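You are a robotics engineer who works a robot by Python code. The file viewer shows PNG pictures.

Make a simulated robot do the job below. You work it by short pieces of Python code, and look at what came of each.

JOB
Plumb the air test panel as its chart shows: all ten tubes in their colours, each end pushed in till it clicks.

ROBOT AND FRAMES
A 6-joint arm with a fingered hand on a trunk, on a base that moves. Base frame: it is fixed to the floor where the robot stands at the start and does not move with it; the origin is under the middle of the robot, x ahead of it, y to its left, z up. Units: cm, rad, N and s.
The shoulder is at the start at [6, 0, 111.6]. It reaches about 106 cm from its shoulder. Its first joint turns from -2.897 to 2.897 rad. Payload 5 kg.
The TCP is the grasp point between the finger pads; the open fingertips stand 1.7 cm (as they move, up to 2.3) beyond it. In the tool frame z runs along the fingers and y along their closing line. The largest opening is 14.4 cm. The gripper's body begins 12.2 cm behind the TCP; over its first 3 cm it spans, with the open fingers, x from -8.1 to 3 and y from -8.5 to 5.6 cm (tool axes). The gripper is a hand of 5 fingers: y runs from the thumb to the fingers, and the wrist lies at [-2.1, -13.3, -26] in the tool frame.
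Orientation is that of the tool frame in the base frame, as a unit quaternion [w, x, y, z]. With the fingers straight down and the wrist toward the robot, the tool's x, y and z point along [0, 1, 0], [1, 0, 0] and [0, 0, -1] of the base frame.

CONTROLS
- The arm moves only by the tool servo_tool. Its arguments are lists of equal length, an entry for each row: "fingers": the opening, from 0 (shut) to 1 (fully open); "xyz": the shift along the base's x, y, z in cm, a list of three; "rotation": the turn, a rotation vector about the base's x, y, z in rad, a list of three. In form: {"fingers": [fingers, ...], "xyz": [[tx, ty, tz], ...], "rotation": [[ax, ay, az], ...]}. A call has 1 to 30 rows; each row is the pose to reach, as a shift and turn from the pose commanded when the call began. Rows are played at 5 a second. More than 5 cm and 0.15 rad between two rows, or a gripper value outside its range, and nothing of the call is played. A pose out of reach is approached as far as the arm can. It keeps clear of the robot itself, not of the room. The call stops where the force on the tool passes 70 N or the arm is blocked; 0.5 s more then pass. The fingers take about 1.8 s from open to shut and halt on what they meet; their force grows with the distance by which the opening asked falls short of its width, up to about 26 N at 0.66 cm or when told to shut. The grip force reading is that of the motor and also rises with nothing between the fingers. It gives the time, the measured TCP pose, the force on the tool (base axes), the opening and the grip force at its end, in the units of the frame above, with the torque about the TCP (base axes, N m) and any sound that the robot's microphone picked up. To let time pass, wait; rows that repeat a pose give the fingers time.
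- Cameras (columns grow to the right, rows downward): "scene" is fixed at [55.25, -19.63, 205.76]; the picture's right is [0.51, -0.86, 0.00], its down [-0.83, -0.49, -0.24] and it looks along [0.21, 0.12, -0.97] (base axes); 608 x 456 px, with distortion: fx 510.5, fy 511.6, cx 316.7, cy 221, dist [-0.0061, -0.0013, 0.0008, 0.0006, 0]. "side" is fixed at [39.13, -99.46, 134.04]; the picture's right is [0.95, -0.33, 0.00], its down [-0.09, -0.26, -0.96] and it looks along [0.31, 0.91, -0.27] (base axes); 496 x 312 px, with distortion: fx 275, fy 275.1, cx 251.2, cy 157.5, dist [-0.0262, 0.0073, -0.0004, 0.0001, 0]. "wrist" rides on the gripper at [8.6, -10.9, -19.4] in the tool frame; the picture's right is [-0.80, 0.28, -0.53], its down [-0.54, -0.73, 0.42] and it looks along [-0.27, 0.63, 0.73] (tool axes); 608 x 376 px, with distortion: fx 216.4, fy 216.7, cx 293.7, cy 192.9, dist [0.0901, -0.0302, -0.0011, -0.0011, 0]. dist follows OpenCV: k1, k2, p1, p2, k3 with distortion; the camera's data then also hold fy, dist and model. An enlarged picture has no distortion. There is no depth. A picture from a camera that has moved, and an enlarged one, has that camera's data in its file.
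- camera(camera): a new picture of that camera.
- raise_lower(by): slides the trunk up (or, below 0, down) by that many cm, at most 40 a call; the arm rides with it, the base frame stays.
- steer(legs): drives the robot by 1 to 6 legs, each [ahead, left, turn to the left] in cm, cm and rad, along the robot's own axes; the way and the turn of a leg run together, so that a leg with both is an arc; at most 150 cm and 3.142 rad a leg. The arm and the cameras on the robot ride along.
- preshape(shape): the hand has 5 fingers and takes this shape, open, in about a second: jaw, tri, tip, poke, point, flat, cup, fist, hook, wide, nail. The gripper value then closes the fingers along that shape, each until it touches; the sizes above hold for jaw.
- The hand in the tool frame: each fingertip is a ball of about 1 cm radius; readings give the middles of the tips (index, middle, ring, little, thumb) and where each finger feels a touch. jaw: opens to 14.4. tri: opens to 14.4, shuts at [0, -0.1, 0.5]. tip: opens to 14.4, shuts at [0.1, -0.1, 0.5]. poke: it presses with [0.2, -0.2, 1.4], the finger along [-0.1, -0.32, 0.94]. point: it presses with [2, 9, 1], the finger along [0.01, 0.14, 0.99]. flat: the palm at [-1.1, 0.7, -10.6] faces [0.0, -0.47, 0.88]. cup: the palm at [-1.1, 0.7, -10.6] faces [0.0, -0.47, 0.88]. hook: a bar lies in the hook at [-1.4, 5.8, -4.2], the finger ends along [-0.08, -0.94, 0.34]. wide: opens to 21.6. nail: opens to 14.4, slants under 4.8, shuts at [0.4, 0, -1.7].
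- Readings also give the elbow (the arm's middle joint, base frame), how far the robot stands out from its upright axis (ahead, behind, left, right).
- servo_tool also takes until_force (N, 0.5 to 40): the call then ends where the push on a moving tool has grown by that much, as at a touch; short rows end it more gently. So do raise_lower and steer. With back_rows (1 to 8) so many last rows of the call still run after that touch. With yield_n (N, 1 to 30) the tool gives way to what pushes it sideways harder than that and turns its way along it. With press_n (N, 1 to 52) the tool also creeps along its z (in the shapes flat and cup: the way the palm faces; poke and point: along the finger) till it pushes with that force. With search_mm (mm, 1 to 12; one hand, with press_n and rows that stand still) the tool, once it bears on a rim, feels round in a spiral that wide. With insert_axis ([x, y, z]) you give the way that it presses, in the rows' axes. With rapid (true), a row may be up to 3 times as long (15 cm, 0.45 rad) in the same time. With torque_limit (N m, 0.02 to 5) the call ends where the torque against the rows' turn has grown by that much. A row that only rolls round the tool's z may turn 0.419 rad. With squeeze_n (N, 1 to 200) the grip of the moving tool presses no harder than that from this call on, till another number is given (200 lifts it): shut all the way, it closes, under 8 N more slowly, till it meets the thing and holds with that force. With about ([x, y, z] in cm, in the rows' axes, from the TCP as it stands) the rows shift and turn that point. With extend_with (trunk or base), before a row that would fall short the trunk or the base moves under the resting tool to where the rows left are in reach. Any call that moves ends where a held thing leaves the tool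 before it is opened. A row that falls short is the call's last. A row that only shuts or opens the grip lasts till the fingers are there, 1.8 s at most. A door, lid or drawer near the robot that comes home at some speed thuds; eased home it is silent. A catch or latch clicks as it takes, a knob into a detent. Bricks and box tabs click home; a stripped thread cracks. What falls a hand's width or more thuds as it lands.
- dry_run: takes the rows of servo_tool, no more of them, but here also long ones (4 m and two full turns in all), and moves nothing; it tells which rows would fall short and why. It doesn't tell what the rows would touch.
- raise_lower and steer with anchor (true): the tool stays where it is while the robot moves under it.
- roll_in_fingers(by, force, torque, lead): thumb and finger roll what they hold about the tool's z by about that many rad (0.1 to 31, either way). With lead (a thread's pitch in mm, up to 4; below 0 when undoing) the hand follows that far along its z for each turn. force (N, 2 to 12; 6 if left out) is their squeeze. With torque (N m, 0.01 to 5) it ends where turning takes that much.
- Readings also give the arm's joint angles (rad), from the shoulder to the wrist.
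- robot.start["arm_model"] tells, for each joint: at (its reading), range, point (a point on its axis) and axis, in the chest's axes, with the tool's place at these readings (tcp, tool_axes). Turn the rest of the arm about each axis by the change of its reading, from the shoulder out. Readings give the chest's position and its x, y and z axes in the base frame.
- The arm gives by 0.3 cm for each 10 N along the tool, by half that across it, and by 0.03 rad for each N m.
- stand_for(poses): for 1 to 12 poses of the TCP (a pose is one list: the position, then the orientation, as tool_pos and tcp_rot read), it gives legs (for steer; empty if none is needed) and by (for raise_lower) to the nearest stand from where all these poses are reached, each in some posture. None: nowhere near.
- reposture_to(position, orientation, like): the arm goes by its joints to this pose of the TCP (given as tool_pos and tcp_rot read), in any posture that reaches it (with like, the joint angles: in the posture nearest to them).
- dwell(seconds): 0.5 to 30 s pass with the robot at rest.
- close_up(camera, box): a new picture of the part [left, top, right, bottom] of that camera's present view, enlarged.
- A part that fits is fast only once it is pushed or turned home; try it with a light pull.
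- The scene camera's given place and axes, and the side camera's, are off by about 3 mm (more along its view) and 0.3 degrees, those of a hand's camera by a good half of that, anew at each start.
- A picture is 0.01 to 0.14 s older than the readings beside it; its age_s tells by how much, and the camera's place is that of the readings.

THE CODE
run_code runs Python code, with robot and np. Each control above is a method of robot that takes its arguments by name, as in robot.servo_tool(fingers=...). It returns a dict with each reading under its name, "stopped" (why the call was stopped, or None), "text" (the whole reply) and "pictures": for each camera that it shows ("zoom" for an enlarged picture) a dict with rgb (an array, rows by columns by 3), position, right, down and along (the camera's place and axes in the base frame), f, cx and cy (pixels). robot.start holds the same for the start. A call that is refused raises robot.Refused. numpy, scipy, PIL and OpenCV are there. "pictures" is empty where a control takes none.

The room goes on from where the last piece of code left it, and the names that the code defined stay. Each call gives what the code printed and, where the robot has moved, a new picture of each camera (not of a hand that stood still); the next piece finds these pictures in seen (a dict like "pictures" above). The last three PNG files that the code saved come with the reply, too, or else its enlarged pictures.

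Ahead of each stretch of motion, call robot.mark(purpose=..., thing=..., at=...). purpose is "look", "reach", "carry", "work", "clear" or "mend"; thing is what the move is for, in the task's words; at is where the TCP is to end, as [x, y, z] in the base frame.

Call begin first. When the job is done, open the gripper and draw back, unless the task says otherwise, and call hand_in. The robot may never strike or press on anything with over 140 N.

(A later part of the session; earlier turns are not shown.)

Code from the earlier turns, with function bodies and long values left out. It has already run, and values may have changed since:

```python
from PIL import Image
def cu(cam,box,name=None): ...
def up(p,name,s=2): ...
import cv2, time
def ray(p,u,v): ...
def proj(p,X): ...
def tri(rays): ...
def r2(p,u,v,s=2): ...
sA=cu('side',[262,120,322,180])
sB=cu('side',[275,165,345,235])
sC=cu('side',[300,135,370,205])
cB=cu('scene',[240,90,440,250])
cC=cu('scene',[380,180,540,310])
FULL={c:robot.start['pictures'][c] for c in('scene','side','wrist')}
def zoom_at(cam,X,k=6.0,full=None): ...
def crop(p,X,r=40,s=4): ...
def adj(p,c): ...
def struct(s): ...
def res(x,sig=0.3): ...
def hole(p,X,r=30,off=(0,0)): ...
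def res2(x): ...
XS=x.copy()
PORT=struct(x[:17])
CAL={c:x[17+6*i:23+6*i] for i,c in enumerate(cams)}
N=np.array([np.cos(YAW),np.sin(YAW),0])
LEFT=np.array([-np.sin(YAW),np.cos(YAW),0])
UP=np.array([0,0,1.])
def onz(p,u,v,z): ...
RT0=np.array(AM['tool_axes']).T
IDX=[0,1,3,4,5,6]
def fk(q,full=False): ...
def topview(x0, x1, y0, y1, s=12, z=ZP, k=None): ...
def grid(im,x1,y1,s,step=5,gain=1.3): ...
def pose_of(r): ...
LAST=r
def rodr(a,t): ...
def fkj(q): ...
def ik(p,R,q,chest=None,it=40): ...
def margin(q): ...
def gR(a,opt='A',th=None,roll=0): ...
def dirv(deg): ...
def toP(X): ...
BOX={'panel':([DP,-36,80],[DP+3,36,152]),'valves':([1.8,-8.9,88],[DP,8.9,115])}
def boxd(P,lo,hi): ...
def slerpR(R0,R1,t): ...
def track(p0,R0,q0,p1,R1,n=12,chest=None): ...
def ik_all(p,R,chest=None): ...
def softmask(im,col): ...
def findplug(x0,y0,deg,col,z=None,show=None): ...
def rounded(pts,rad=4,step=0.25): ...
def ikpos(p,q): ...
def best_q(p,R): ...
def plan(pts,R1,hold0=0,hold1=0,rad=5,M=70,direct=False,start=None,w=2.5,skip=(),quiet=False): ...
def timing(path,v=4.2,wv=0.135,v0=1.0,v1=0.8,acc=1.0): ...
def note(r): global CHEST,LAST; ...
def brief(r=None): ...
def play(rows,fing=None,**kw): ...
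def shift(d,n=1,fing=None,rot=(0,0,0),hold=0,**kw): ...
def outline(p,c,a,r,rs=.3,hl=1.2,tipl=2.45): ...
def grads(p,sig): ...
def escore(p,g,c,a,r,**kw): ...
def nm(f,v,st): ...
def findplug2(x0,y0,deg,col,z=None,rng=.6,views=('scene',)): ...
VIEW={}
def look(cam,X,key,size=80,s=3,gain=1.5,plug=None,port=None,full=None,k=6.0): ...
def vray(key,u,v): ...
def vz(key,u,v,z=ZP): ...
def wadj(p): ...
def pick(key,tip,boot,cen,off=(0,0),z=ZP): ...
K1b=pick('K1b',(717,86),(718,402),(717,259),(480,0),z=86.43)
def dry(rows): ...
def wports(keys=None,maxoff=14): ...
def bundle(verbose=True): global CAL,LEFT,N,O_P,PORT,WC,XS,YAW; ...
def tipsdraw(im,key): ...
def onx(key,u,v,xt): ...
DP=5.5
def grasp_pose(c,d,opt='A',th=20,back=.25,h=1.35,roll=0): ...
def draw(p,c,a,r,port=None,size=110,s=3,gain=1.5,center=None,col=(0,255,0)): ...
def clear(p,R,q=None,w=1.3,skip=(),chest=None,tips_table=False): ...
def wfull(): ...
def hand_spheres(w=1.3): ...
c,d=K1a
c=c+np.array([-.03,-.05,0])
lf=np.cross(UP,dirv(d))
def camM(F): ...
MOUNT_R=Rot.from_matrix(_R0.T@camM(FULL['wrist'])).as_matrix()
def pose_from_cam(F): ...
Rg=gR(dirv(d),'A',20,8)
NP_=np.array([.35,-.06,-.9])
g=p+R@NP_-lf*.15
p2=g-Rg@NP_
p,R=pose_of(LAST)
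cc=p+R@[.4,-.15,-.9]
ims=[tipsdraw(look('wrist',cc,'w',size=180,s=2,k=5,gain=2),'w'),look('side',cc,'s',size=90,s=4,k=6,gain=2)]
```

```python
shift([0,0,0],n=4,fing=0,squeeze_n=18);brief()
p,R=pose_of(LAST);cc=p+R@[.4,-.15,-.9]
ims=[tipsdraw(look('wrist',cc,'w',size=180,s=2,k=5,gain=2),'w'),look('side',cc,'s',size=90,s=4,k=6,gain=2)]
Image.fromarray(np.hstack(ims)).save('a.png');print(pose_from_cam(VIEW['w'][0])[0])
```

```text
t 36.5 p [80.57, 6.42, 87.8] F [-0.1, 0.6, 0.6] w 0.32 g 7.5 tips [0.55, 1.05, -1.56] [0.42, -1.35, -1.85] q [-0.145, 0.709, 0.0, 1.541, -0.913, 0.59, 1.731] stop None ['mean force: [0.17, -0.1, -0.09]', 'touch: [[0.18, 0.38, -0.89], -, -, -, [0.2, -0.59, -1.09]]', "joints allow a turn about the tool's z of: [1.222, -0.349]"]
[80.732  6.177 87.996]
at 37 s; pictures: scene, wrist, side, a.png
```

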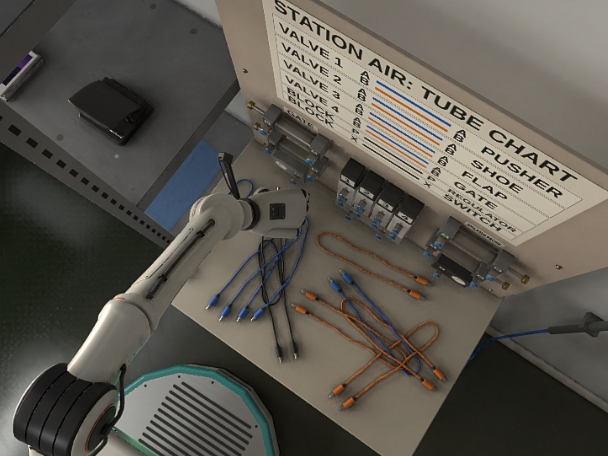

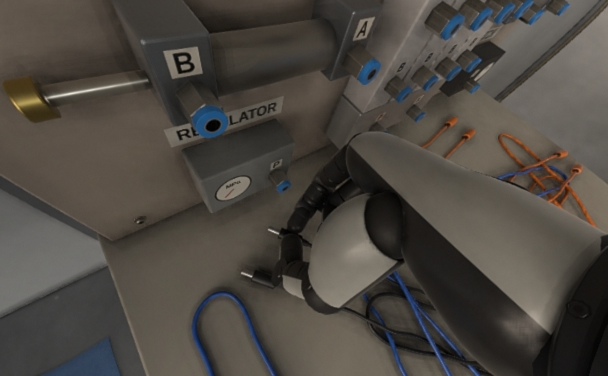

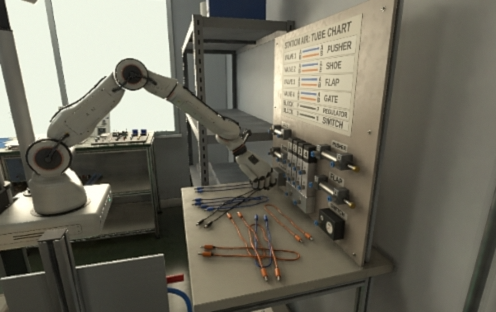

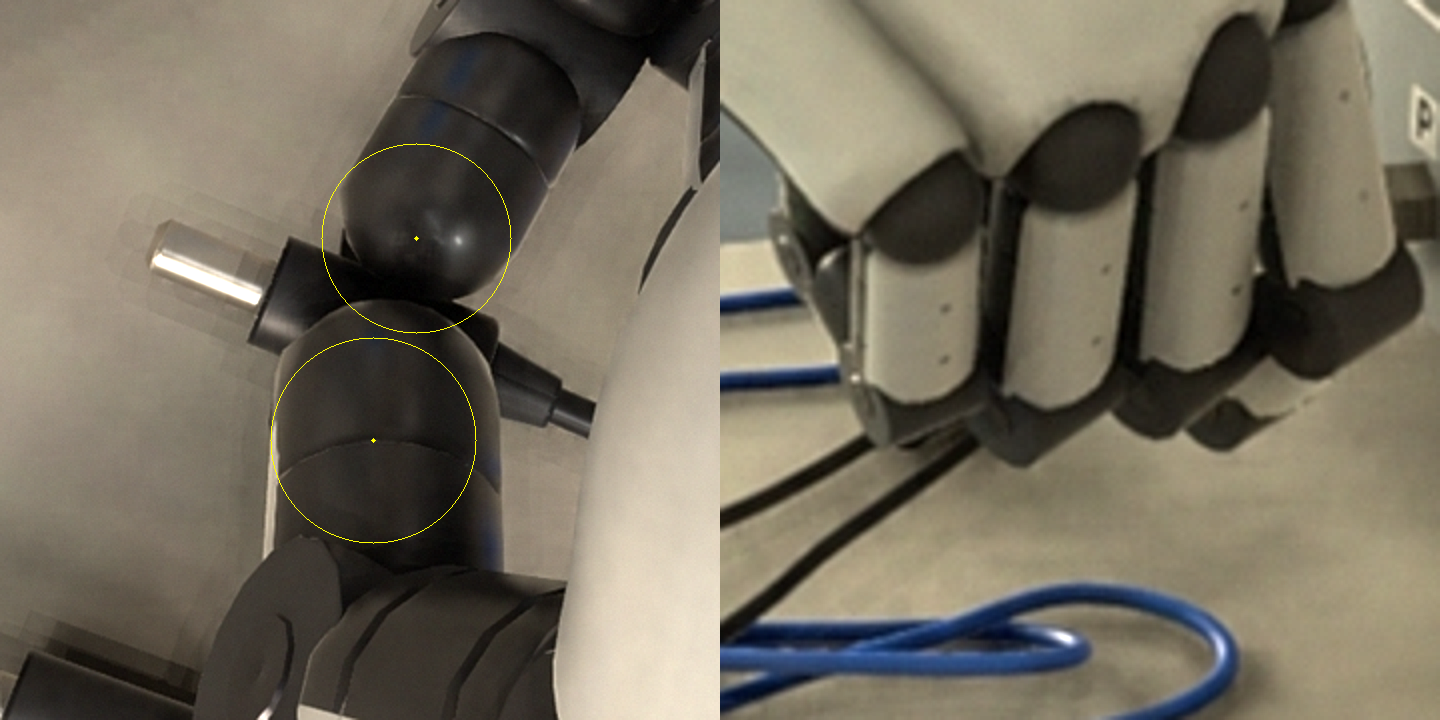

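```python
sA_=adj(sA,CAL['side']);cB_=adj(cB,CAL['scene']);sB_=adj(sB,CAL['side']);cC_=adj(cC,CAL['scene']);sC_=adj(sC,CAL['side'])
for nm_,a1,a2 in[('valve4 top front right',(sA_,667,283),(cB_,1030,737)),('valve1 top front left',(sA_,458,184),(cB_,613,460)),('GA block top front right',(sA_,409,99),(cB_,497,353)),('GA bottom',(sA_,407,208),(cB_,497,400)),
   ('PB block top front right',(sC_,553,183),(cC_,903,658-28)),('reg top front right',(sB_,214,74),(cB_,404,482)),('manifold top right',(sB_,461,289),(cC_,197,412))]:
    X,e=tri([r2(*a1),r2(*a2)]);print(nm_,toP(X),round(e[0],2))
open('/workdir/lib4.py','w').write(r'''
WTOOL=None
def toolcam(F):
    # picture data of the wrist camera, expressed in the tool frame (free of pose noise)
    q=dict(F);Rc=rodr(WC[3:]/np.linalg.norm(WC[3:]),np.linalg.norm(WC[3:]))@MOUNT_R
    q['position']=MP+WC[:3];q['right'],q['down'],q['along']=Rc.T;return q
def wzoom(Xt,k=6,box=None):
    F=FULL['wrist'];u,v=proj(toolcam(F),Xt);w=608/k;h=376/k
    l=int(round(u-w/2));t=int(round(v-h/2))
    return cu('wrist',[l,t,l+int(round(w)),t+int(round(h))])
''')
MP=np.array([8.6,-10.9,-19.4])
# mount from all stored (camera, reading) pairs
print(RT0.T@(FULL['wrist']['position']-np.array(robot.start['tool_pos'])))
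print(MOUNT_R.T)
```

```text
valve4 top front right [  1.854  -8.323 113.127] 0.12
valve1 top front left [  2.099   8.384 113.01 ] 0.01
GA block top front right [  2.203  13.29  115.36 ] 0.11
GA bottom [  2.212  13.235 111.123] 0.08
PB block top front right [  2.204 -26.148 114.964] 0.15
reg top front right [ 2.184 17.586 95.605] 0.07
manifold top right [ 2.09  -8.562 95.508] 0.04
[  8.552 -10.846 -19.511]
[[-0.796  0.285 -0.533]
 [-0.543 -0.726  0.423]
 [-0.267  0.626  0.733]]
at 37 s; pictures: none, as the robot has not moved
```

```python
BOX['valves']=([1.95,-8.7,88],[DP,8.7,113.2])
for s_ in(1,-1):
    for z_ in(XS[6],XS[7]): BOX[f'cyl{s_}{int(z_)}']=([2.1,min(13*s_,31.5*s_),z_-1.6],[DP,max(13*s_,31.5*s_),z_+2.8])
    BOX[f'reg{s_}']=([2.1,min(17.5*s_,27*s_),88.5],[DP,max(17.5*s_,27*s_),95.7])
open('/workdir/lib4.py','a').write(r'''
HL=1.18;TIPL=2.45;BOOT=2.0
def outline2(p,c,a,r,occ=(-.8,.75)):
    v=c-np.array(p['position']);v/=np.linalg.norm(v);s=np.cross(a,v);s/=np.linalg.norm(s);b=np.cross(s,a)
    P=[];T=[];W=[]
    for sg in(1,-1):
        for t in np.linspace(-HL+.1,HL-.1,22):
            if not(occ[0]<t<occ[1]): P.append(c+a*t+sg*r*s);T.append(a);W.append(1)
        for t in np.linspace(HL+.12,TIPL-.18,12): P.append(c+a*t+sg*.3*s);T.append(a);W.append(1)
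        for t in np.linspace(0.15,.9,8):
            rb=RB0+(RB1-RB0)*t;P.append(c-a*(HL+t*(BOOT-HL))+sg*rb*s);T.append(-a*(BOOT-HL)+sg*(RB1-RB0)*s);W.append(1)
    def arc(t,rr,k,phs,w):
        for ph in np.radians(phs):
            P.append(c+a*t+rr*(np.cos(ph)*s+k*np.sin(ph)*b));T.append(-np.sin(ph)*s+k*np.cos(ph)*b);W.append(w)
    near=-np.sign(b@v)
    arc(HL,r-.03,near,np.linspace(20,160,11),1)
    arc(-HL,r-.03,near,np.linspace(20,160,7),.5)
    arc(TIPL-.02,.22,near,np.linspace(40,140,6),1.5)
    arc(-BOOT,RB1,near,np.linspace(30,150,5),.7)
    P=np.array(P);T=np.array(T);u=proj(p,P);t=proj(p,P+T*.02)-u;t/=np.linalg.norm(t,axis=1)[:,None]+1e-9
    return u,np.stack([-t[:,1],t[:,0]],1),np.array(W)
RB0,RB1=.39,.28
def axis_t(pitch,yaw):
    pi,ya=np.radians([pitch,yaw]);return np.array([np.cos(pi)*np.cos(ya),np.sin(ya),np.sin(pi)*np.cos(ya)])
def esc(g,u,n,W,g0=.25):
    m=u.astype(np.float32)[None]
    gx=cv2.remap(g[0],m[...,0],m[...,1],cv2.INTER_LINEAR)[0];gy=cv2.remap(g[1],m[...,0],m[...,1],cv2.INTER_LINEAR)[0]
    e=np.sqrt(((gx*n[:,:1]+gy*n[:,1:])**2).mean(1));return (W*e/(e+g0)).sum()/W.sum()
def show_t(p,pts,cen,size=150,s=3,gain=2.,extra=()):
    im,u0,v0=crop(p,cen,size,s);im=(255*np.clip(np.array(im)/255*gain,0,1)**.8).astype(np.uint8).copy()
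    f=lambda u:(int(((u[0]-u0+.5)*s-.5)*16),int(((u[1]-v0+.5)*s-.5)*16))
    for u in pts: cv2.circle(im,f(u),18,(0,255,0),-1,cv2.LINE_AA,4)
    for u in extra: cv2.circle(im,f(u),18,(255,0,255),-1,cv2.LINE_AA,4)
    VIEW['t']=(p,u0,v0,s);return im
''')
exec(open('/workdir/lib4.py').read())
pz=toolcam(wzoom(np.array([.45,-.1,-.85])))
c_t=np.array([.3,-.1,-.9]);a_t=axis_t(20,2)
im=show_t(pz,outline2(pz,c_t,a_t,.55)[0],c_t+a_t*.3,size=170,s=3);Image.fromarray(im).save('a.png')
```

```text
at 37 s; pictures: a.png
```

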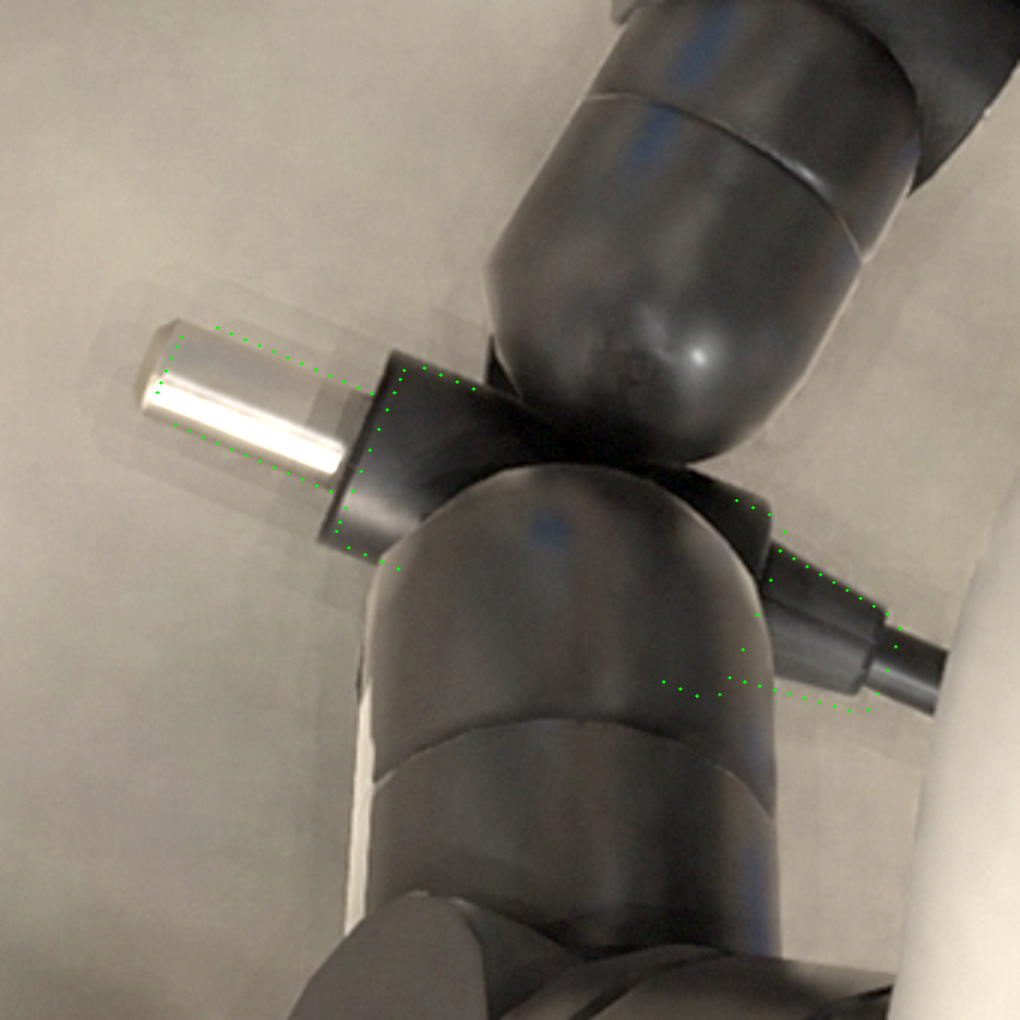

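```python
open('/workdir/lib4.py','a').write(r'''
def touches():
    t=LAST.get('touch')
    return t
def fit_hand(col,c0=(.35,-.1,-.9),pitch=20,yaw=0,sp=5,sy=4,rng=.5,occ=(-.8,.75),save='h.png',sd=.08):
    r=RADH[col];c0=np.array(c0,float);p=toolcam(wzoom(c0+axis_t(pitch,yaw)*.2))
    vd=c0-p['position'];vd/=np.linalg.norm(vd);a0=axis_t(pitch,yaw);e1=a0-vd*(a0@vd);e1/=np.linalg.norm(e1);e2=np.cross(vd,e1)
    def un(v): return c0+e1*v[0]+e2*v[1]+vd*v[2],axis_t(pitch+v[3]*20,yaw+v[4]*20)
    v=None
    for sig in(3,1.3):
        g=grads(p,sig)
        def f(v):
            c,a=un(v);return -esc(g,*outline2(p,c,a,r,occ))+.004*((v[2]/sd)**2+(v[3]*20/sp)**2+(v[4]*20/sy)**2)
        if v is None:
            cand=sorted((f(w),w) for w in[(i,j,0,k*.6,k*.6) for i in np.arange(-rng,rng+.01,.1) for j in np.arange(-.3,.31,.1) for k in np.arange(-.5,.51,.125)])[:4]
            o=min((nm(f,w,.05) for _,w in cand),key=lambda o:o.fun)
        else: o=nm(f,v,.04)
        v=o.x
    c,a=un(v);print('in hand c',c,'pitch',round(pitch+v[3]*20,1),'yaw',round(yaw+v[4]*20,1),'score',round(-o.fun,3))
    im=show_t(p,outline2(p,c,a,r,occ)[0],c+a*.3,size=165,s=2)
    if save: Image.fromarray(im).save(save)
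    return c,a,im
RADH={'k':.55,'o':.6,'b':.6}
def ins_R(a_t,roll,opt='A'):
    # tool orientation that lays the held axis a_t along N, rolled about it
    th=np.degrees(np.arctan2(a_t[2],abs(a_t[0])));R=gR(N,opt,th,roll)
    w=R@a_t;ax=np.cross(w,N);s=np.linalg.norm(ax)
    return (rodr(ax/s,np.arctan2(s,w@N)) if s>1e-9 else np.eye(3))@R
def ins_p(k,c_t,a_t,R,gap): return PORT[k]-N*gap-R@(c_t+a_t*TIPL)
def scan_roll(k,c_t,a_t,rolls=(-10,0,10,20,30,40,50,60),opt='A'):
    for ro in rolls:
        R=ins_R(a_t,ro,opt);p=ins_p(k,c_t,a_t,R,-1.3);q=best_q(p,R)
        print(k,ro,clear(p,R,q,w=1.3,skip=(k,)),None if q is None else (q[IDX].round(1),round(margin(q),2)))
''')
exec(open('/workdir/lib4.py').read())
HL=1.17;TIPL=2.46;BOOT=2.0;RB0,RB1=.38,.26
c_t,a_t,_=fit_hand('k',(.42,-.1,-.87),20,2)
scan_roll('P',c_t,a_t)
print(LAST.keys())
```

```text
in hand c [ 0.39  -0.043 -0.898] pitch 21.4 yaw 3.3 score 0.47
P -10 (0.72, 'cyl1112', 31) (array([-0.1,  0.9,  1.3, -1.4,  1.2,  2.1]), np.float64(0.93))
P 0 (-1.27, 'GA', 31) (array([-0. ,  0.8,  1.3, -1.2,  1. ,  2. ]), np.float64(0.99))
P 10 (1.01, 'cyl1112', 31) (array([ 0. ,  0.8,  1.3, -0.9,  0.9,  1.9]), np.float64(1.11))
P 20 (1.33, '1B', 3) (array([ 0.1,  0.8,  1.3, -0.7,  0.9,  1.7]), np.float64(1.23))
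P 30 (0.56, 'X', 7) (array([ 0.2,  0.8,  1.3, -0.4,  0.8,  1.5]), np.float64(1.25))
P 40 (0.26, 'X', 7) (array([ 0.2,  0.8,  1.3, -0.1,  0.9,  1.3]), np.float64(1.26))
P 50 (0.69, 'X', 7) (array([0.3, 0.8, 1.3, 0.1, 0.9, 1.1]), np.float64(1.22))
P 60 (0.58, 'valves', 31) (array([0.4, 0.9, 1.2, 0.3, 1.1, 0.9]), np.float64(1.16))
dict_keys(['stopped', 'text', 'time_s', 'tool_pos', 'tcp_rot', 'ft_force', 'mean force', 'wrist_torque', 'width', 'grip_force', 'shape', 'fingertips', 'touch', 'joint angles', 'elbow', "joints allow a turn about the tool's z of", 'trunk travel left (down, up)', 'robot x, y, heading', 'stands out', 'chest position', 'chest axes', 'pictures'])
at 37 s; pictures: h.png
```

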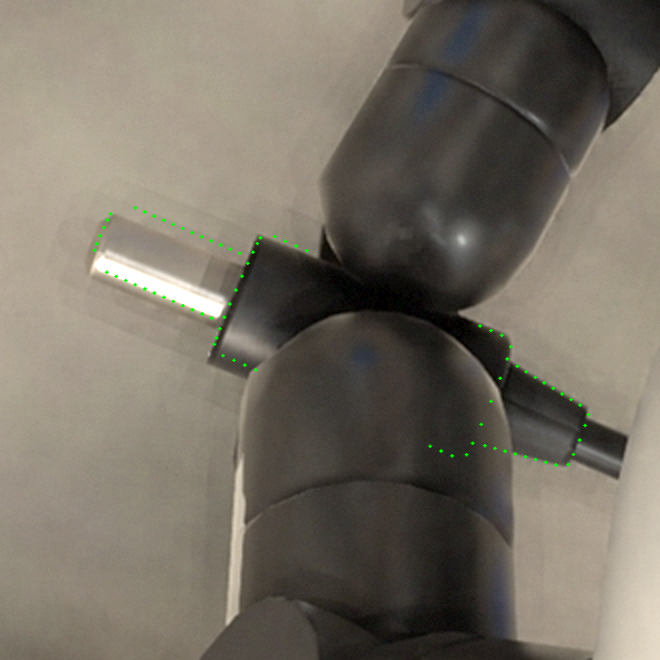

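```python
def grads(p,sig):
    a=p['rgb'].astype(np.float32);g=a.mean(-1);bg=np.percentile(g,75)*1.05
    a=a*np.minimum(1,bg/np.maximum(g,1))[...,None]
    a=np.log(a+12);a=cv2.GaussianBlur(a,(0,0),sig)
    return cv2.Sobel(a,cv2.CV_32F,1,0)/8*sig*2.5,cv2.Sobel(a,cv2.CV_32F,0,1)/8*sig*2.5
c_t,a_t,i0=fit_hand('k',(.42,-.1,-.87),20,2,save=None)
Ri=ins_R(a_t,20);pi_=ins_p('P',c_t,a_t,Ri,1.0)
p,R=pose_of(LAST)
robot.mark(purpose='carry',thing='black tube end to block P',at=ins_p('P',c_t,a_t,Ri,-1.25).tolist())
path,info=plan([p+[-3.5,-3,3],pi_-N*4+LEFT*2,pi_],Ri,hold1=2,rad=3,w=1.3)
assert info['clear'][0]>.3 and info['ok']
play(timing(path,v=3,v1=.5,acc=.7));brief();print(pi_)
c_t,a_t,i1=fit_hand('k',c_t,20,2,save=None)
Image.fromarray(np.hstack([i0,i1])).save('a.png')
p,R=pose_of(LAST);pl=(p+R@c_t,R@a_t)
ims=[look('scene',PORT['P']-N,'c',size=110,s=3,plug=pl,port=PORT['P']),look('side',PORT['P']-N,'s',size=55,s=6,plug=pl,port=PORT['P'])]
Image.fromarray(np.hstack(ims)).save('b.png')
```

```text
in hand c [ 0.425 -0.064 -0.897] pitch 19.6 yaw 1.7 score 0.434
{'ok': True, 'L': np.float64(20.7), 'rot': 0.64, 'margin': np.float64(0.93), 'j6min': np.float64(0.59), 'j4min': np.float64(1.39), 'clear': (1.58, 'RP', 6), 'at': 0.0, 'q': array([ 0.09,  0.72,  1.39, -0.67,  0.89,  1.72])}
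t 39.1 p [80.23, -10.49, 91.03] F [-0.7, 0.8, -1.0] w 0.37 g 8.0 tips [0.55, 1.05, -1.56] [0.31, -1.41, -1.85] q [0.093, 0.719, 0.0, 1.386, -0.667, 0.904, 1.705] stop None ['touch: [[0.24, 0.39, -0.96], -, -, -, [0.21, -0.61, -1.17]]', "joints allow a turn about the tool's z of: [1.047, -0.698]"]
[ 80.133 -10.373  90.952]
in hand c [ 0.429 -0.133 -0.967] pitch 21.2 yaw 2.2 score 0.485
at 39 s; pictures: scene, wrist, side, a.png, b.png
```

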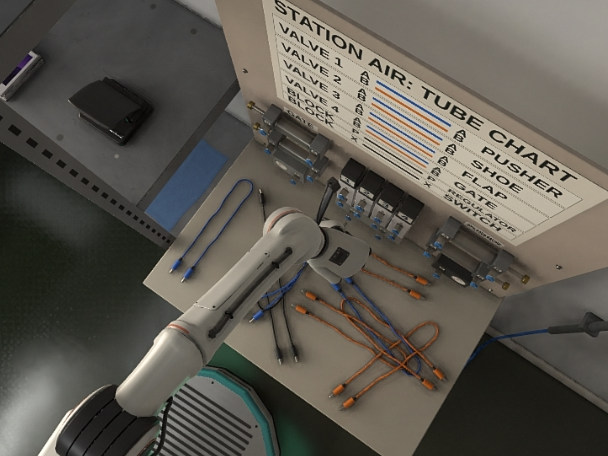

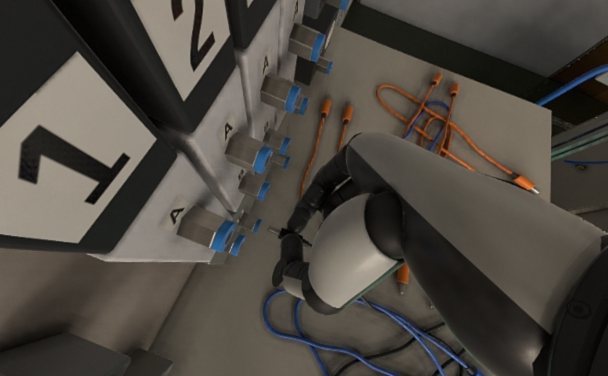

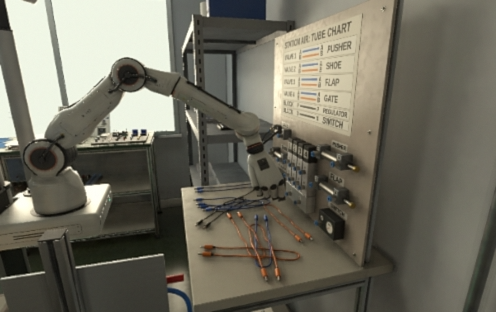

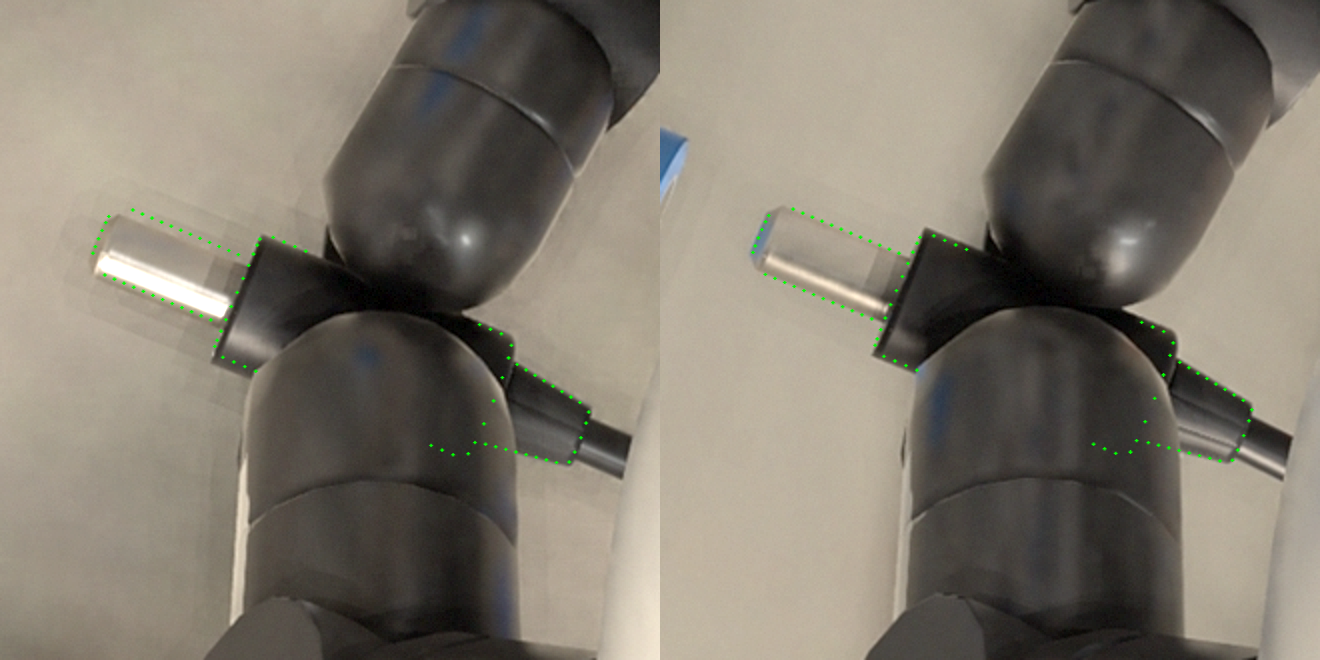

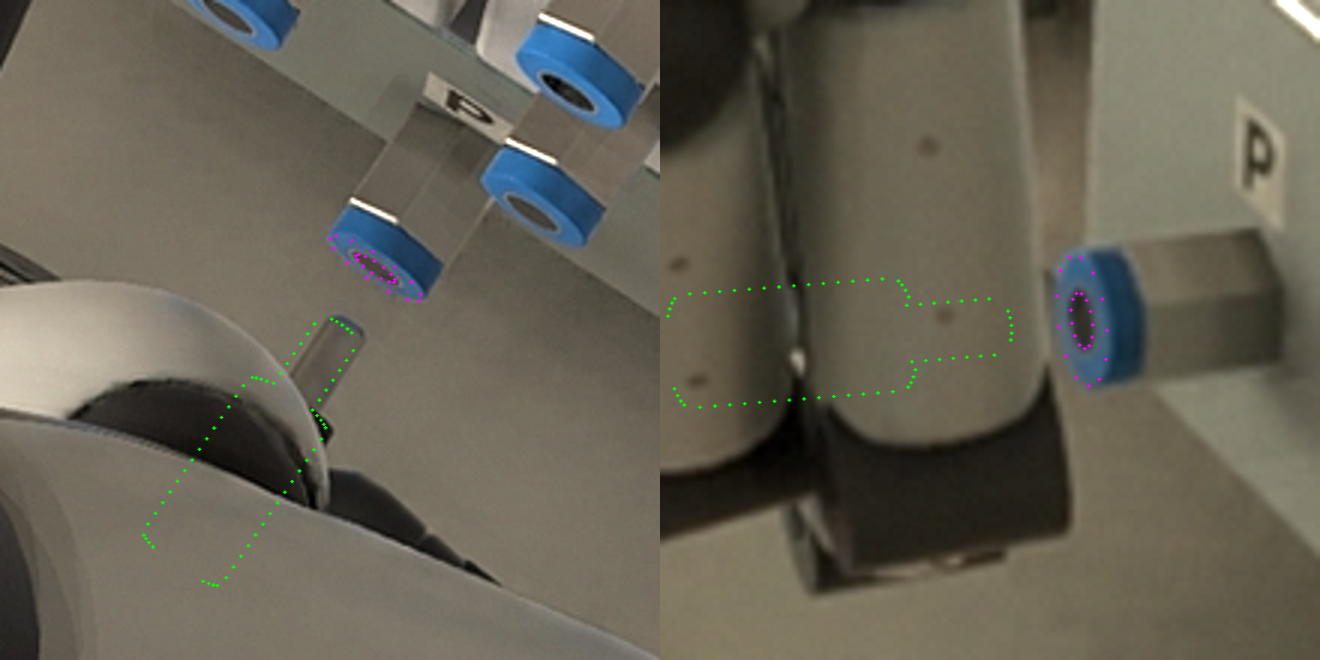

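```python
open('/workdir/lib5.py','w').write(r'''
RR=.75;RT=.42
def ring_outline(p,X,n):
    v=X-np.array(p['position']);v/=np.linalg.norm(v);s=np.cross(n,v);s/=np.linalg.norm(s);b=np.cross(s,n)
    if b@v>0: b=-b
    P=[];T=[]
    front=n@v>0
    for ph in np.radians(np.linspace(10,170,15)):
        k=-1 if front else 1
        P.append(X+(RR-.03)*(np.cos(ph)*s+k*np.sin(ph)*b));T.append(-np.sin(ph)*s+k*np.cos(ph)*b)
        k=1 if front else -1
        P.append(X+n*RT+RR*(np.cos(ph)*s+k*np.sin(ph)*b));T.append(-np.sin(ph)*s+k*np.cos(ph)*b)
    for sg in(1,-1):
        for t in np.linspace(.08,RT-.05,5): P.append(X+n*t+sg*RR*s);T.append(n)
    P=np.array(P);T=np.array(T);u=proj(p,P);t=proj(p,P+T*.02)-u;t/=np.linalg.norm(t,axis=1)[:,None]+1e-9
    return u,np.stack([-t[:,1],t[:,0]],1)
def fit_ring(p,X,n,rng=.45):
    a=p['rgb'].astype(np.float32);m=np.clip(((a[...,2]-a[...,0])/(a[...,2]+a[...,0]+15)-.02)/.3,0,1)
    u,nn=ring_outline(p,X,n);cen=u.mean(0);nn=nn*np.sign(((u-cen)*nn).sum(1))[:,None]
    sc=p['f']/((X-np.array(p['position']))@np.array(p['along']));m=cv2.GaussianBlur(m,(0,0),max(.03*sc,.8));dl=.05*sc
    def f(w):
        s=lambda q:cv2.remap(m,q[None,:,0].astype(np.float32),q[None,:,1].astype(np.float32),cv2.INTER_LINEAR)[0]
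        q=u+np.array(w)*sc;return -(s(q-nn*dl)-s(q+nn*dl)).mean()
    w=min((f(w)+.1*(w[0]**2+w[1]**2),w) for w in[(i,j) for i in np.arange(-rng,rng+.01,.05) for j in np.arange(-rng,rng+.01,.05)])[1]
    o=nm(f,w,.03);return proj(p,X)+o.x*sc,u+o.x*sc,-o.fun
def stem_outline(p,tip,a,L=1.0):
    v=tip-np.array(p['position']);v/=np.linalg.norm(v);s=np.cross(a,v);s/=np.linalg.norm(s);b=np.cross(s,a)
    if b@a*0+ (proj(p,tip+b*.1)-proj(p,tip))@(proj(p,tip+a*.1)-proj(p,tip))<0: b=-b
    P=[];T=[]
    for sg in(1,-1):
        for t in np.linspace(.15,L,8): P.append(tip-a*t+sg*.3*s);T.append(a)
    for ph in np.radians(np.linspace(25,155,9)): P.append(tip-a*.02+.23*(np.cos(ph)*s+np.sin(ph)*b));T.append(-np.sin(ph)*s+np.cos(ph)*b)
    P=np.array(P);T=np.array(T);u=proj(p,P);t=proj(p,P+T*.02)-u;t/=np.linalg.norm(t,axis=1)[:,None]+1e-9
    return u,np.stack([-t[:,1],t[:,0]],1),np.ones(len(u))
def fit_stem(p,tip,a,rng=.3):
    u,nn,W=stem_outline(p,tip,a);sc=p['f']/((tip-np.array(p['position']))@np.array(p['along']));g=grads(p,.9)
    f=lambda w:-esc(g,u+np.array(w)*sc,nn,W,.15)+.3*(w[0]**2+w[1]**2)
    w=min((f(w),w) for w in[(i,j) for i in np.arange(-rng,rng+.01,.03) for j in np.arange(-rng,rng+.01,.03)])[1]
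    o=nm(f,w,.02);return proj(p,tip)+o.x*sc,u+o.x*sc,-o.fun
def measure(k,c_t,a_t,save='m.png',extra=None,cams=('scene',)):
    p,R=pose_of(LAST);tip_t=c_t+a_t*TIPL;Xt=R.T@(PORT[k]-p);nt=R.T@N
    pw=toolcam(wzoom((tip_t+Xt)/2));uv,pts,sc=fit_ring(pw,Xt,nt)
    o,d_=ray(pw,*uv);Xm=o+d_*((Xt-o)@d_)
    off=R@(tip_t-Xm);vd=R@d_
    f3=lambda w:np.array([w@N,w@LEFT,w[2]]).round(2)
    print('tip-port (N,left,up): by pose',f3(R@(tip_t-Xt)),'wrist',f3(off),'view',f3(vd),'ring',round(sc,2))
    ims=[show_t(pw,outline2(pw,c_t,a_t,RADH[COL])[0],(tip_t+Xt)/2-a_t*.5,size=165,s=2,extra=pts)]
    A=[(np.eye(3)-np.outer(vd,vd))/.03,vd[None]/.15];B=[A[0]@off,A[1]@off]
    for cm in cams:
        ps=adj(zoom_at(cm,PORT[k]-N*.8),CAL[cm]);uv2,pts2,s2=fit_ring(ps,PORT[k],N,.2)
        o2,d2=ray(ps,*uv2);X2=o2+d2*((PORT[k]-o2)@d2)
        uv3,pts3,s3=fit_stem(ps,X2+off,R@a_t);o3,d3=ray(ps,*uv3);M=np.eye(3)-np.outer(d3,d3)
        A.append(M/.03);B.append(M@(o3-X2)/.03)
        print(cm,'ring',round(s2,2),'stem',round(s3,2),'resid',f3(M@(o3-X2-off)))
        ims.append(show_t(ps,pts3,PORT[k]-N*.8,size=55 if cm=='scene' else 33,s=6 if cm=='scene' else 10,extra=pts2,gain=1.8))
    both=np.linalg.lstsq(np.vstack(A),np.concatenate(B),rcond=None)[0];print('both',f3(both),'axis',f3(R@a_t*57.3)[1:])
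    if save: Image.fromarray(np.hstack(ims)).save(save)
    return off,both
''')
exec(open('/workdir/lib5.py').read())
COL='k'
off,both=measure('P',c_t,a_t)
```

```text
tip-port (N,left,up): by pose [-0.91 -0.06  0.07] wrist [-0.89 -0.23  0.1 ] view [ 0.09 -0.13 -0.99] ring 0.6
scene ring 0.6 stem 0.55 resid [0.05 0.06 0.02]
both [-0.88 -0.2   0.24] axis [ 0.12 -2.12]
at 39 s; pictures: m.png
```

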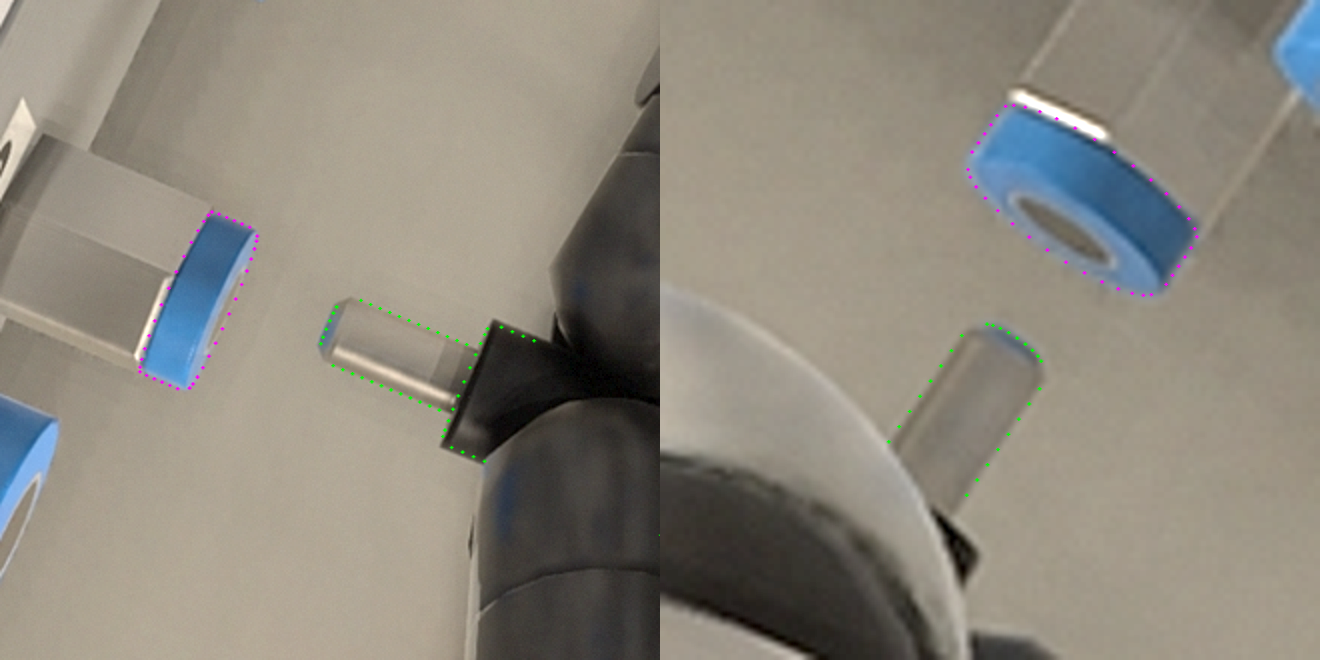

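```python
robot.mark(purpose='work',thing='black tube end into block P',at=ins_p('P',c_t,a_t,Ri,-1.25).tolist())
p_a=np.array(LAST['tool_pos'])
cor=LEFT*.21-UP*.14
rows=[cor+N*.3,cor+N*.6]+[cor+N*(.6+.25*i) for i in range(1,7)]
note(robot.servo_tool(fingers=[0]*len(rows),xyz=[r_.tolist() for r_ in rows],rotation=[[0,0,0]]*len(rows),until_force=3));brief()
print('moved',(np.array(LAST['tool_pos'])-p_a)@N)
c2,a2,_=fit_hand('k',c_t,21,2,save=None)
off,both=measure('P',c2,a2)
```

```text
t 41.1 p [81.48, -10.27, 90.9] F [1.8, -0.8, 0.1] w 0.23 g 11.9 tips [0.46, 0.98, -1.48] [0.31, -1.41, -1.85] q [0.089, 0.756, 0.0, 1.333, -0.66, 0.915, 1.696] stop stopped in row 7: the force on the tool changed by as much as was asked; the commanded pose now lies on the row's line, as far along as the tool got ['touch: [[0.33, 0.42, -0.89], -, -, -, [0.13, -0.6, -0.98]]', "joints allow a turn about the tool's z of: [0.873, -0.698]", "stopped in row 7: the force on the tool changed by as much as was asked; the commanded pose now lies on the row's line, as far along as the tool got"]
moved 1.2355360857238422
in hand c [ 0.459 -0.162 -1.012] pitch 18.1 yaw 2.0 score 0.508
tip-port (N,left,up): by pose [0.33 0.19 0.15] wrist [0.44 0.02 0.18] view [ 0.04 -0.14 -0.99] ring 0.65
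scene ring 0.47 stem 0.49 resid [ 0.1  -0.03  0.02]
both [0.48 0.01 0.26] axis [-0.83  1.3 ]
at 41 s; pictures: scene, wrist, side, m.png
```

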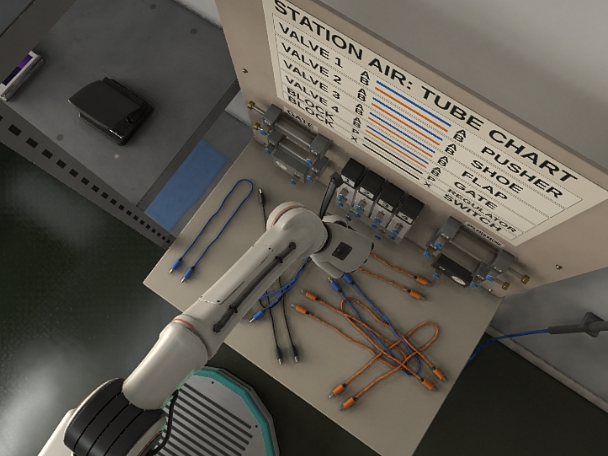

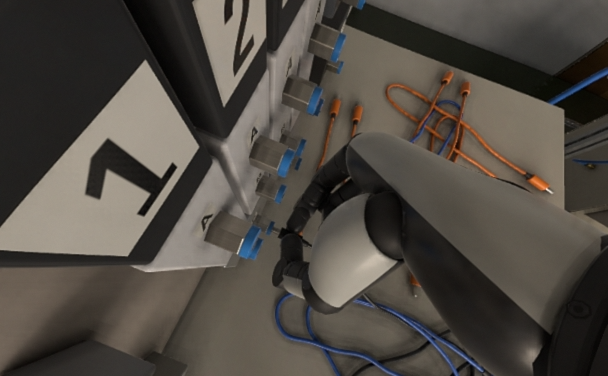

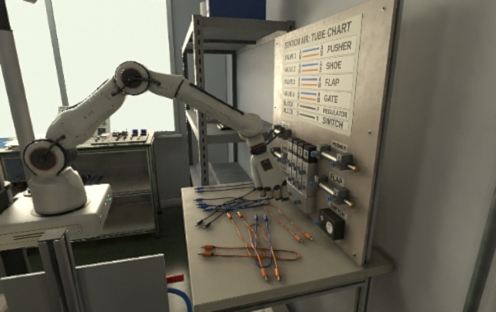

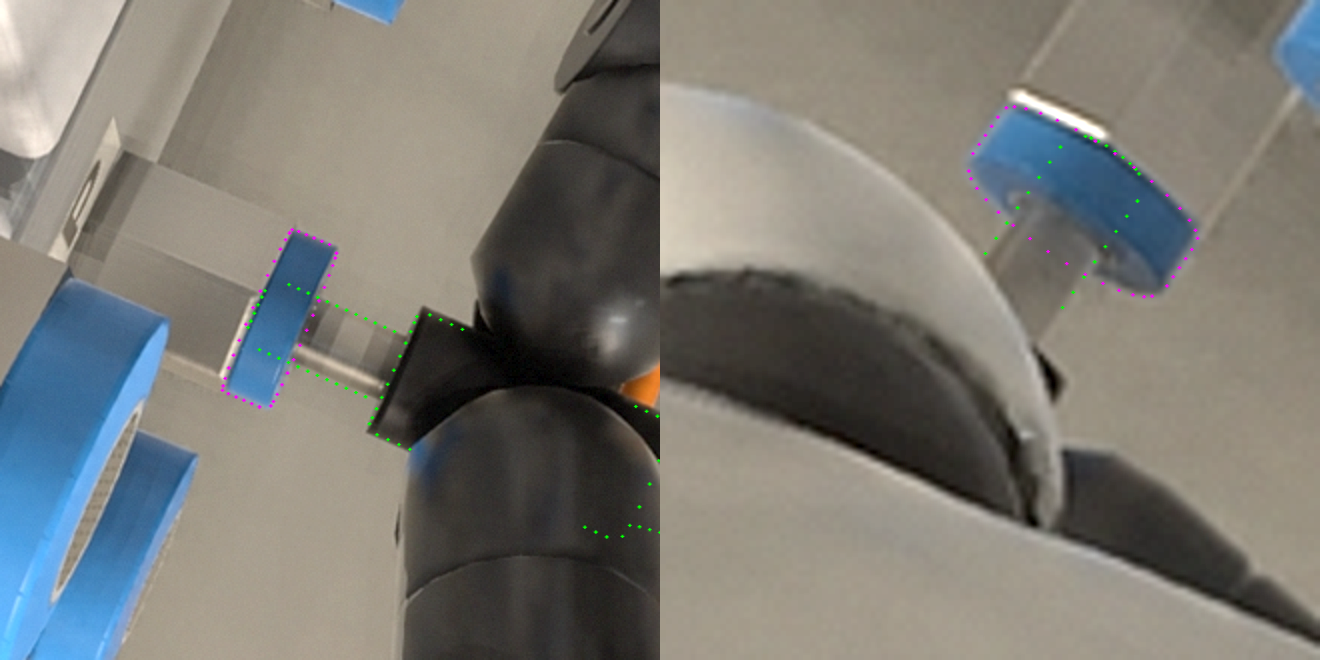

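```python
p_a=np.array(LAST['tool_pos'])
shift(N*1.2,n=6,until_force=14);brief()
print('moved',(np.array(LAST['tool_pos'])-p_a)@N)
c2,a2,_=fit_hand('k',c2,20,2,save=None)
off,both=measure('P',c2,a2)
```

```text
t 42.8 p [82.15, -10.35, 90.83] F [-12.3, -1.4, 0.8] w 0.35 g 18.8 tips [0.48, 1.09, -1.68] [0.2, -1.43, -1.74] q [0.089, 0.782, 0.0, 1.288, -0.658, 0.941, 1.679] stop None ['touch: [[0.08, 0.31, -0.85], -, -, -, [-0.05, -0.66, -1.05]]', "joints allow a turn about the tool's z of: [0.698, -0.873]"]
moved 0.6734551138427273
in hand c [ 0.204 -0.137 -1.115] pitch 20.8 yaw 1.2 score 0.421
tip-port (N,left,up): by pose [ 0.73  0.18 -0.03] wrist [ 0.87 -0.03 -0.  ] view [ 0.01 -0.13 -0.99] ring 0.59
scene ring 0.32 stem 0.44 resid [-0.27 -0.12 -0.08]
both [ 0.79 -0.1  -0.51] axis [ 0.77 -1.21]
at 43 s; pictures: scene, wrist, side, m.png
```

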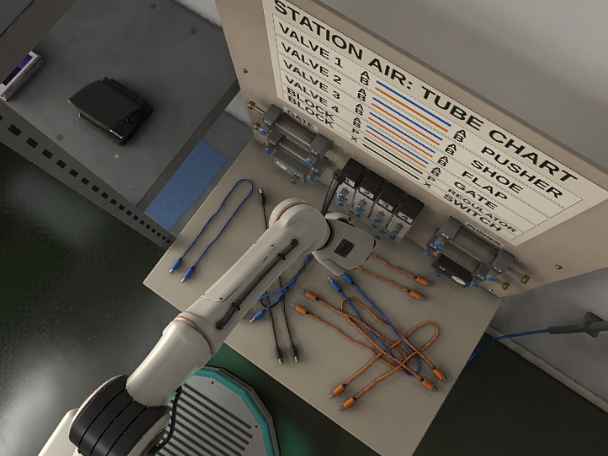

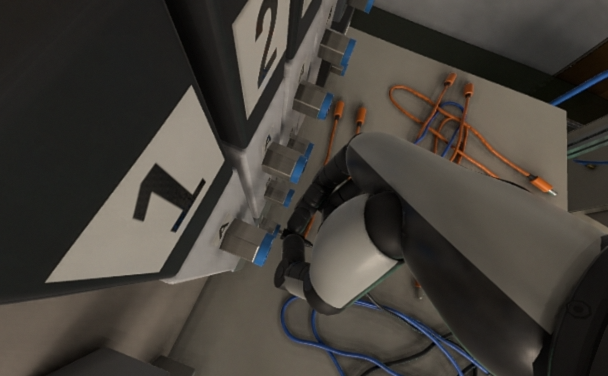

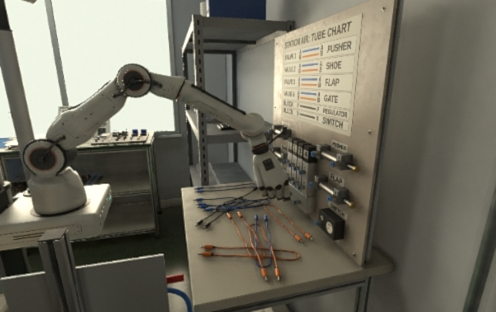

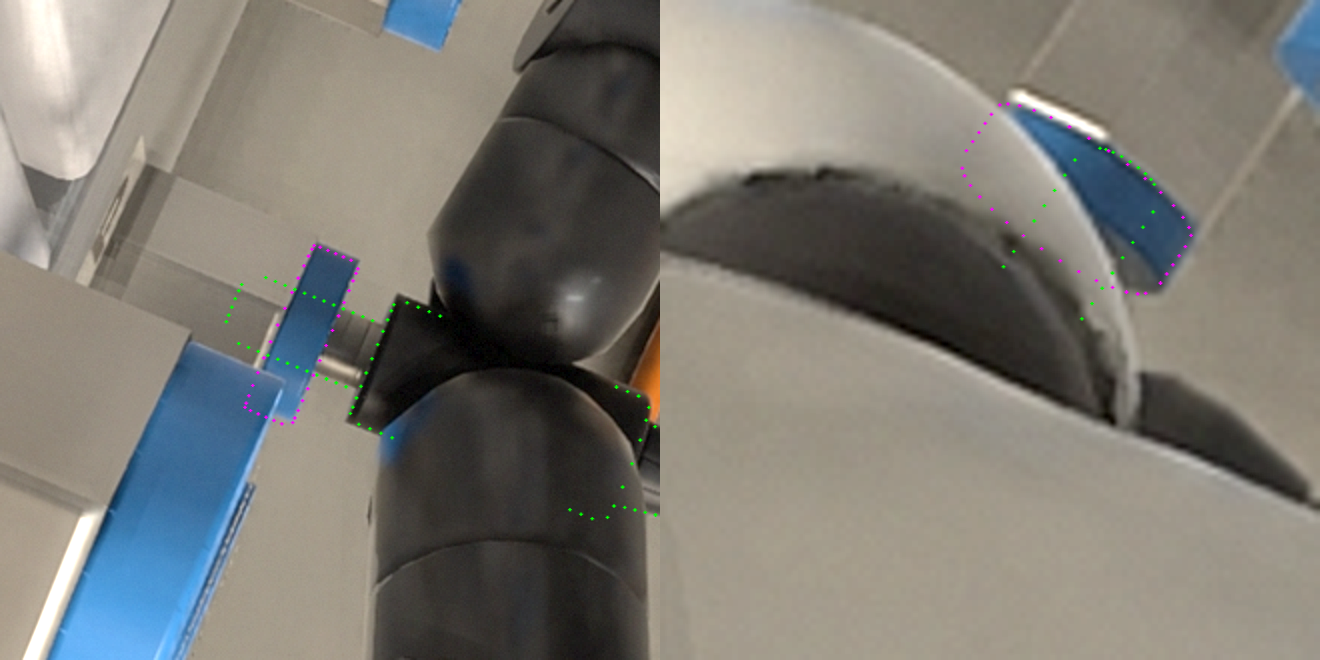

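```python
p_a=np.array(LAST['tool_pos'])
shift(N*.8,n=5,until_force=14,squeeze_n=200);brief()
print('moved',(np.array(LAST['tool_pos'])-p_a)@N)
c2,a2,_=fit_hand('k',[c2[0],-.13,-1.0],20,2,save=None)
off,both=measure('P',c2,a2,cams=())
```

```text
t 44.2 p [82.76, -10.36, 90.8] F [-19.6, 0.8, 1.3] w 0.35 g 25.8 tips [0.48, 1.09, -1.68] [0.1, -1.29, -1.84] q [0.089, 0.803, 0.0, 1.251, -0.658, 0.962, 1.667] stop None ['touch: [[0.3, 0.32, -0.87], -, -, -, [-0.01, -0.59, -1.11]]', "joints allow a turn about the tool's z of: [0.698, -3.142]", 'heard: snap']
moved 0.6095874470885265
in hand c [ 0.003 -0.064 -1.108] pitch 21.4 yaw 0.8 score 0.371
tip-port (N,left,up): by pose [ 1.16  0.17 -0.18] wrist [ 1.28 -0.03 -0.16] view [-0.02 -0.13 -0.99] ring 0.49
both [ 1.28 -0.03 -0.16] axis [ 0.94 -1.82]
at 44 s; pictures: scene, wrist, side, m.png
```

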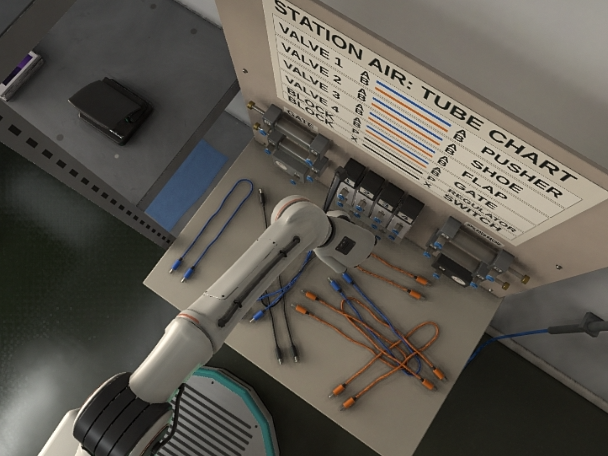

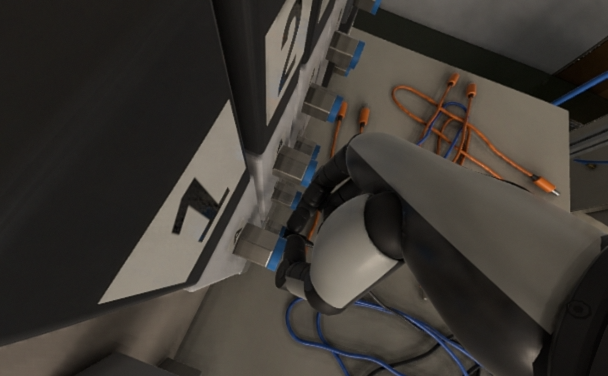

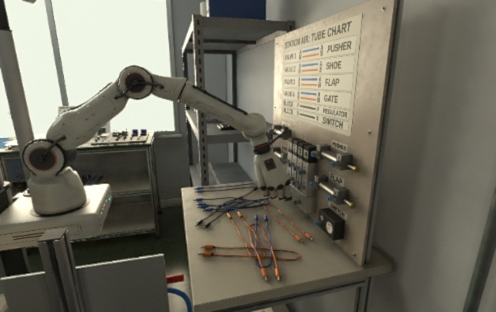

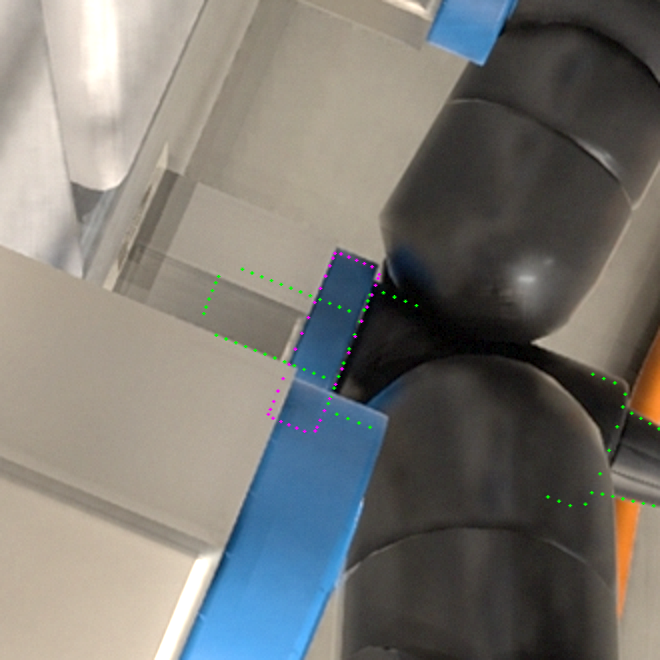

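```python
shift(-N*1.0,n=3,hold=2);brief()
c2,a2,_=fit_hand('k',[.35,-.13,-1.0],20,2,save=None)
off,both=measure('P',c2,a2,cams=())
c=K1b[0];Image.fromarray(look('scene',c,'K1b',plug=(c,dirv(K1b[1])))).save('a.png')
```

```text
t 45.2 p [82.52, -10.46, 90.8] F [2.5, -1.1, -1.5] w 0.04 g 26.0 tips [0.66, 1.09, -1.59] [0.34, -1.29, -1.82] q [0.089, 0.784, 0.0, 1.281, -0.658, 0.944, 1.676] stop None ['mean force: [2.64, -2.07, -1.34]', 'touch: [[0.69, 0.44, -0.79], -, -, -, [0.25, -0.65, -1.02]]', "joints allow a turn about the tool's z of: [0.698, -0.873]"]
in hand c [ 0.224 -0.136 -1.02 ] pitch 22.8 yaw -1.4 score 0.367
tip-port (N,left,up): by pose [ 1.15  0.25 -0.17] wrist [ 1.25  0.13 -0.16] view [-0.01 -0.13 -0.99] ring 0.46
both [ 1.25  0.13 -0.16] axis [ 3.8  -2.06]
at 45 s; pictures: scene, wrist, side, m.png, a.png
```

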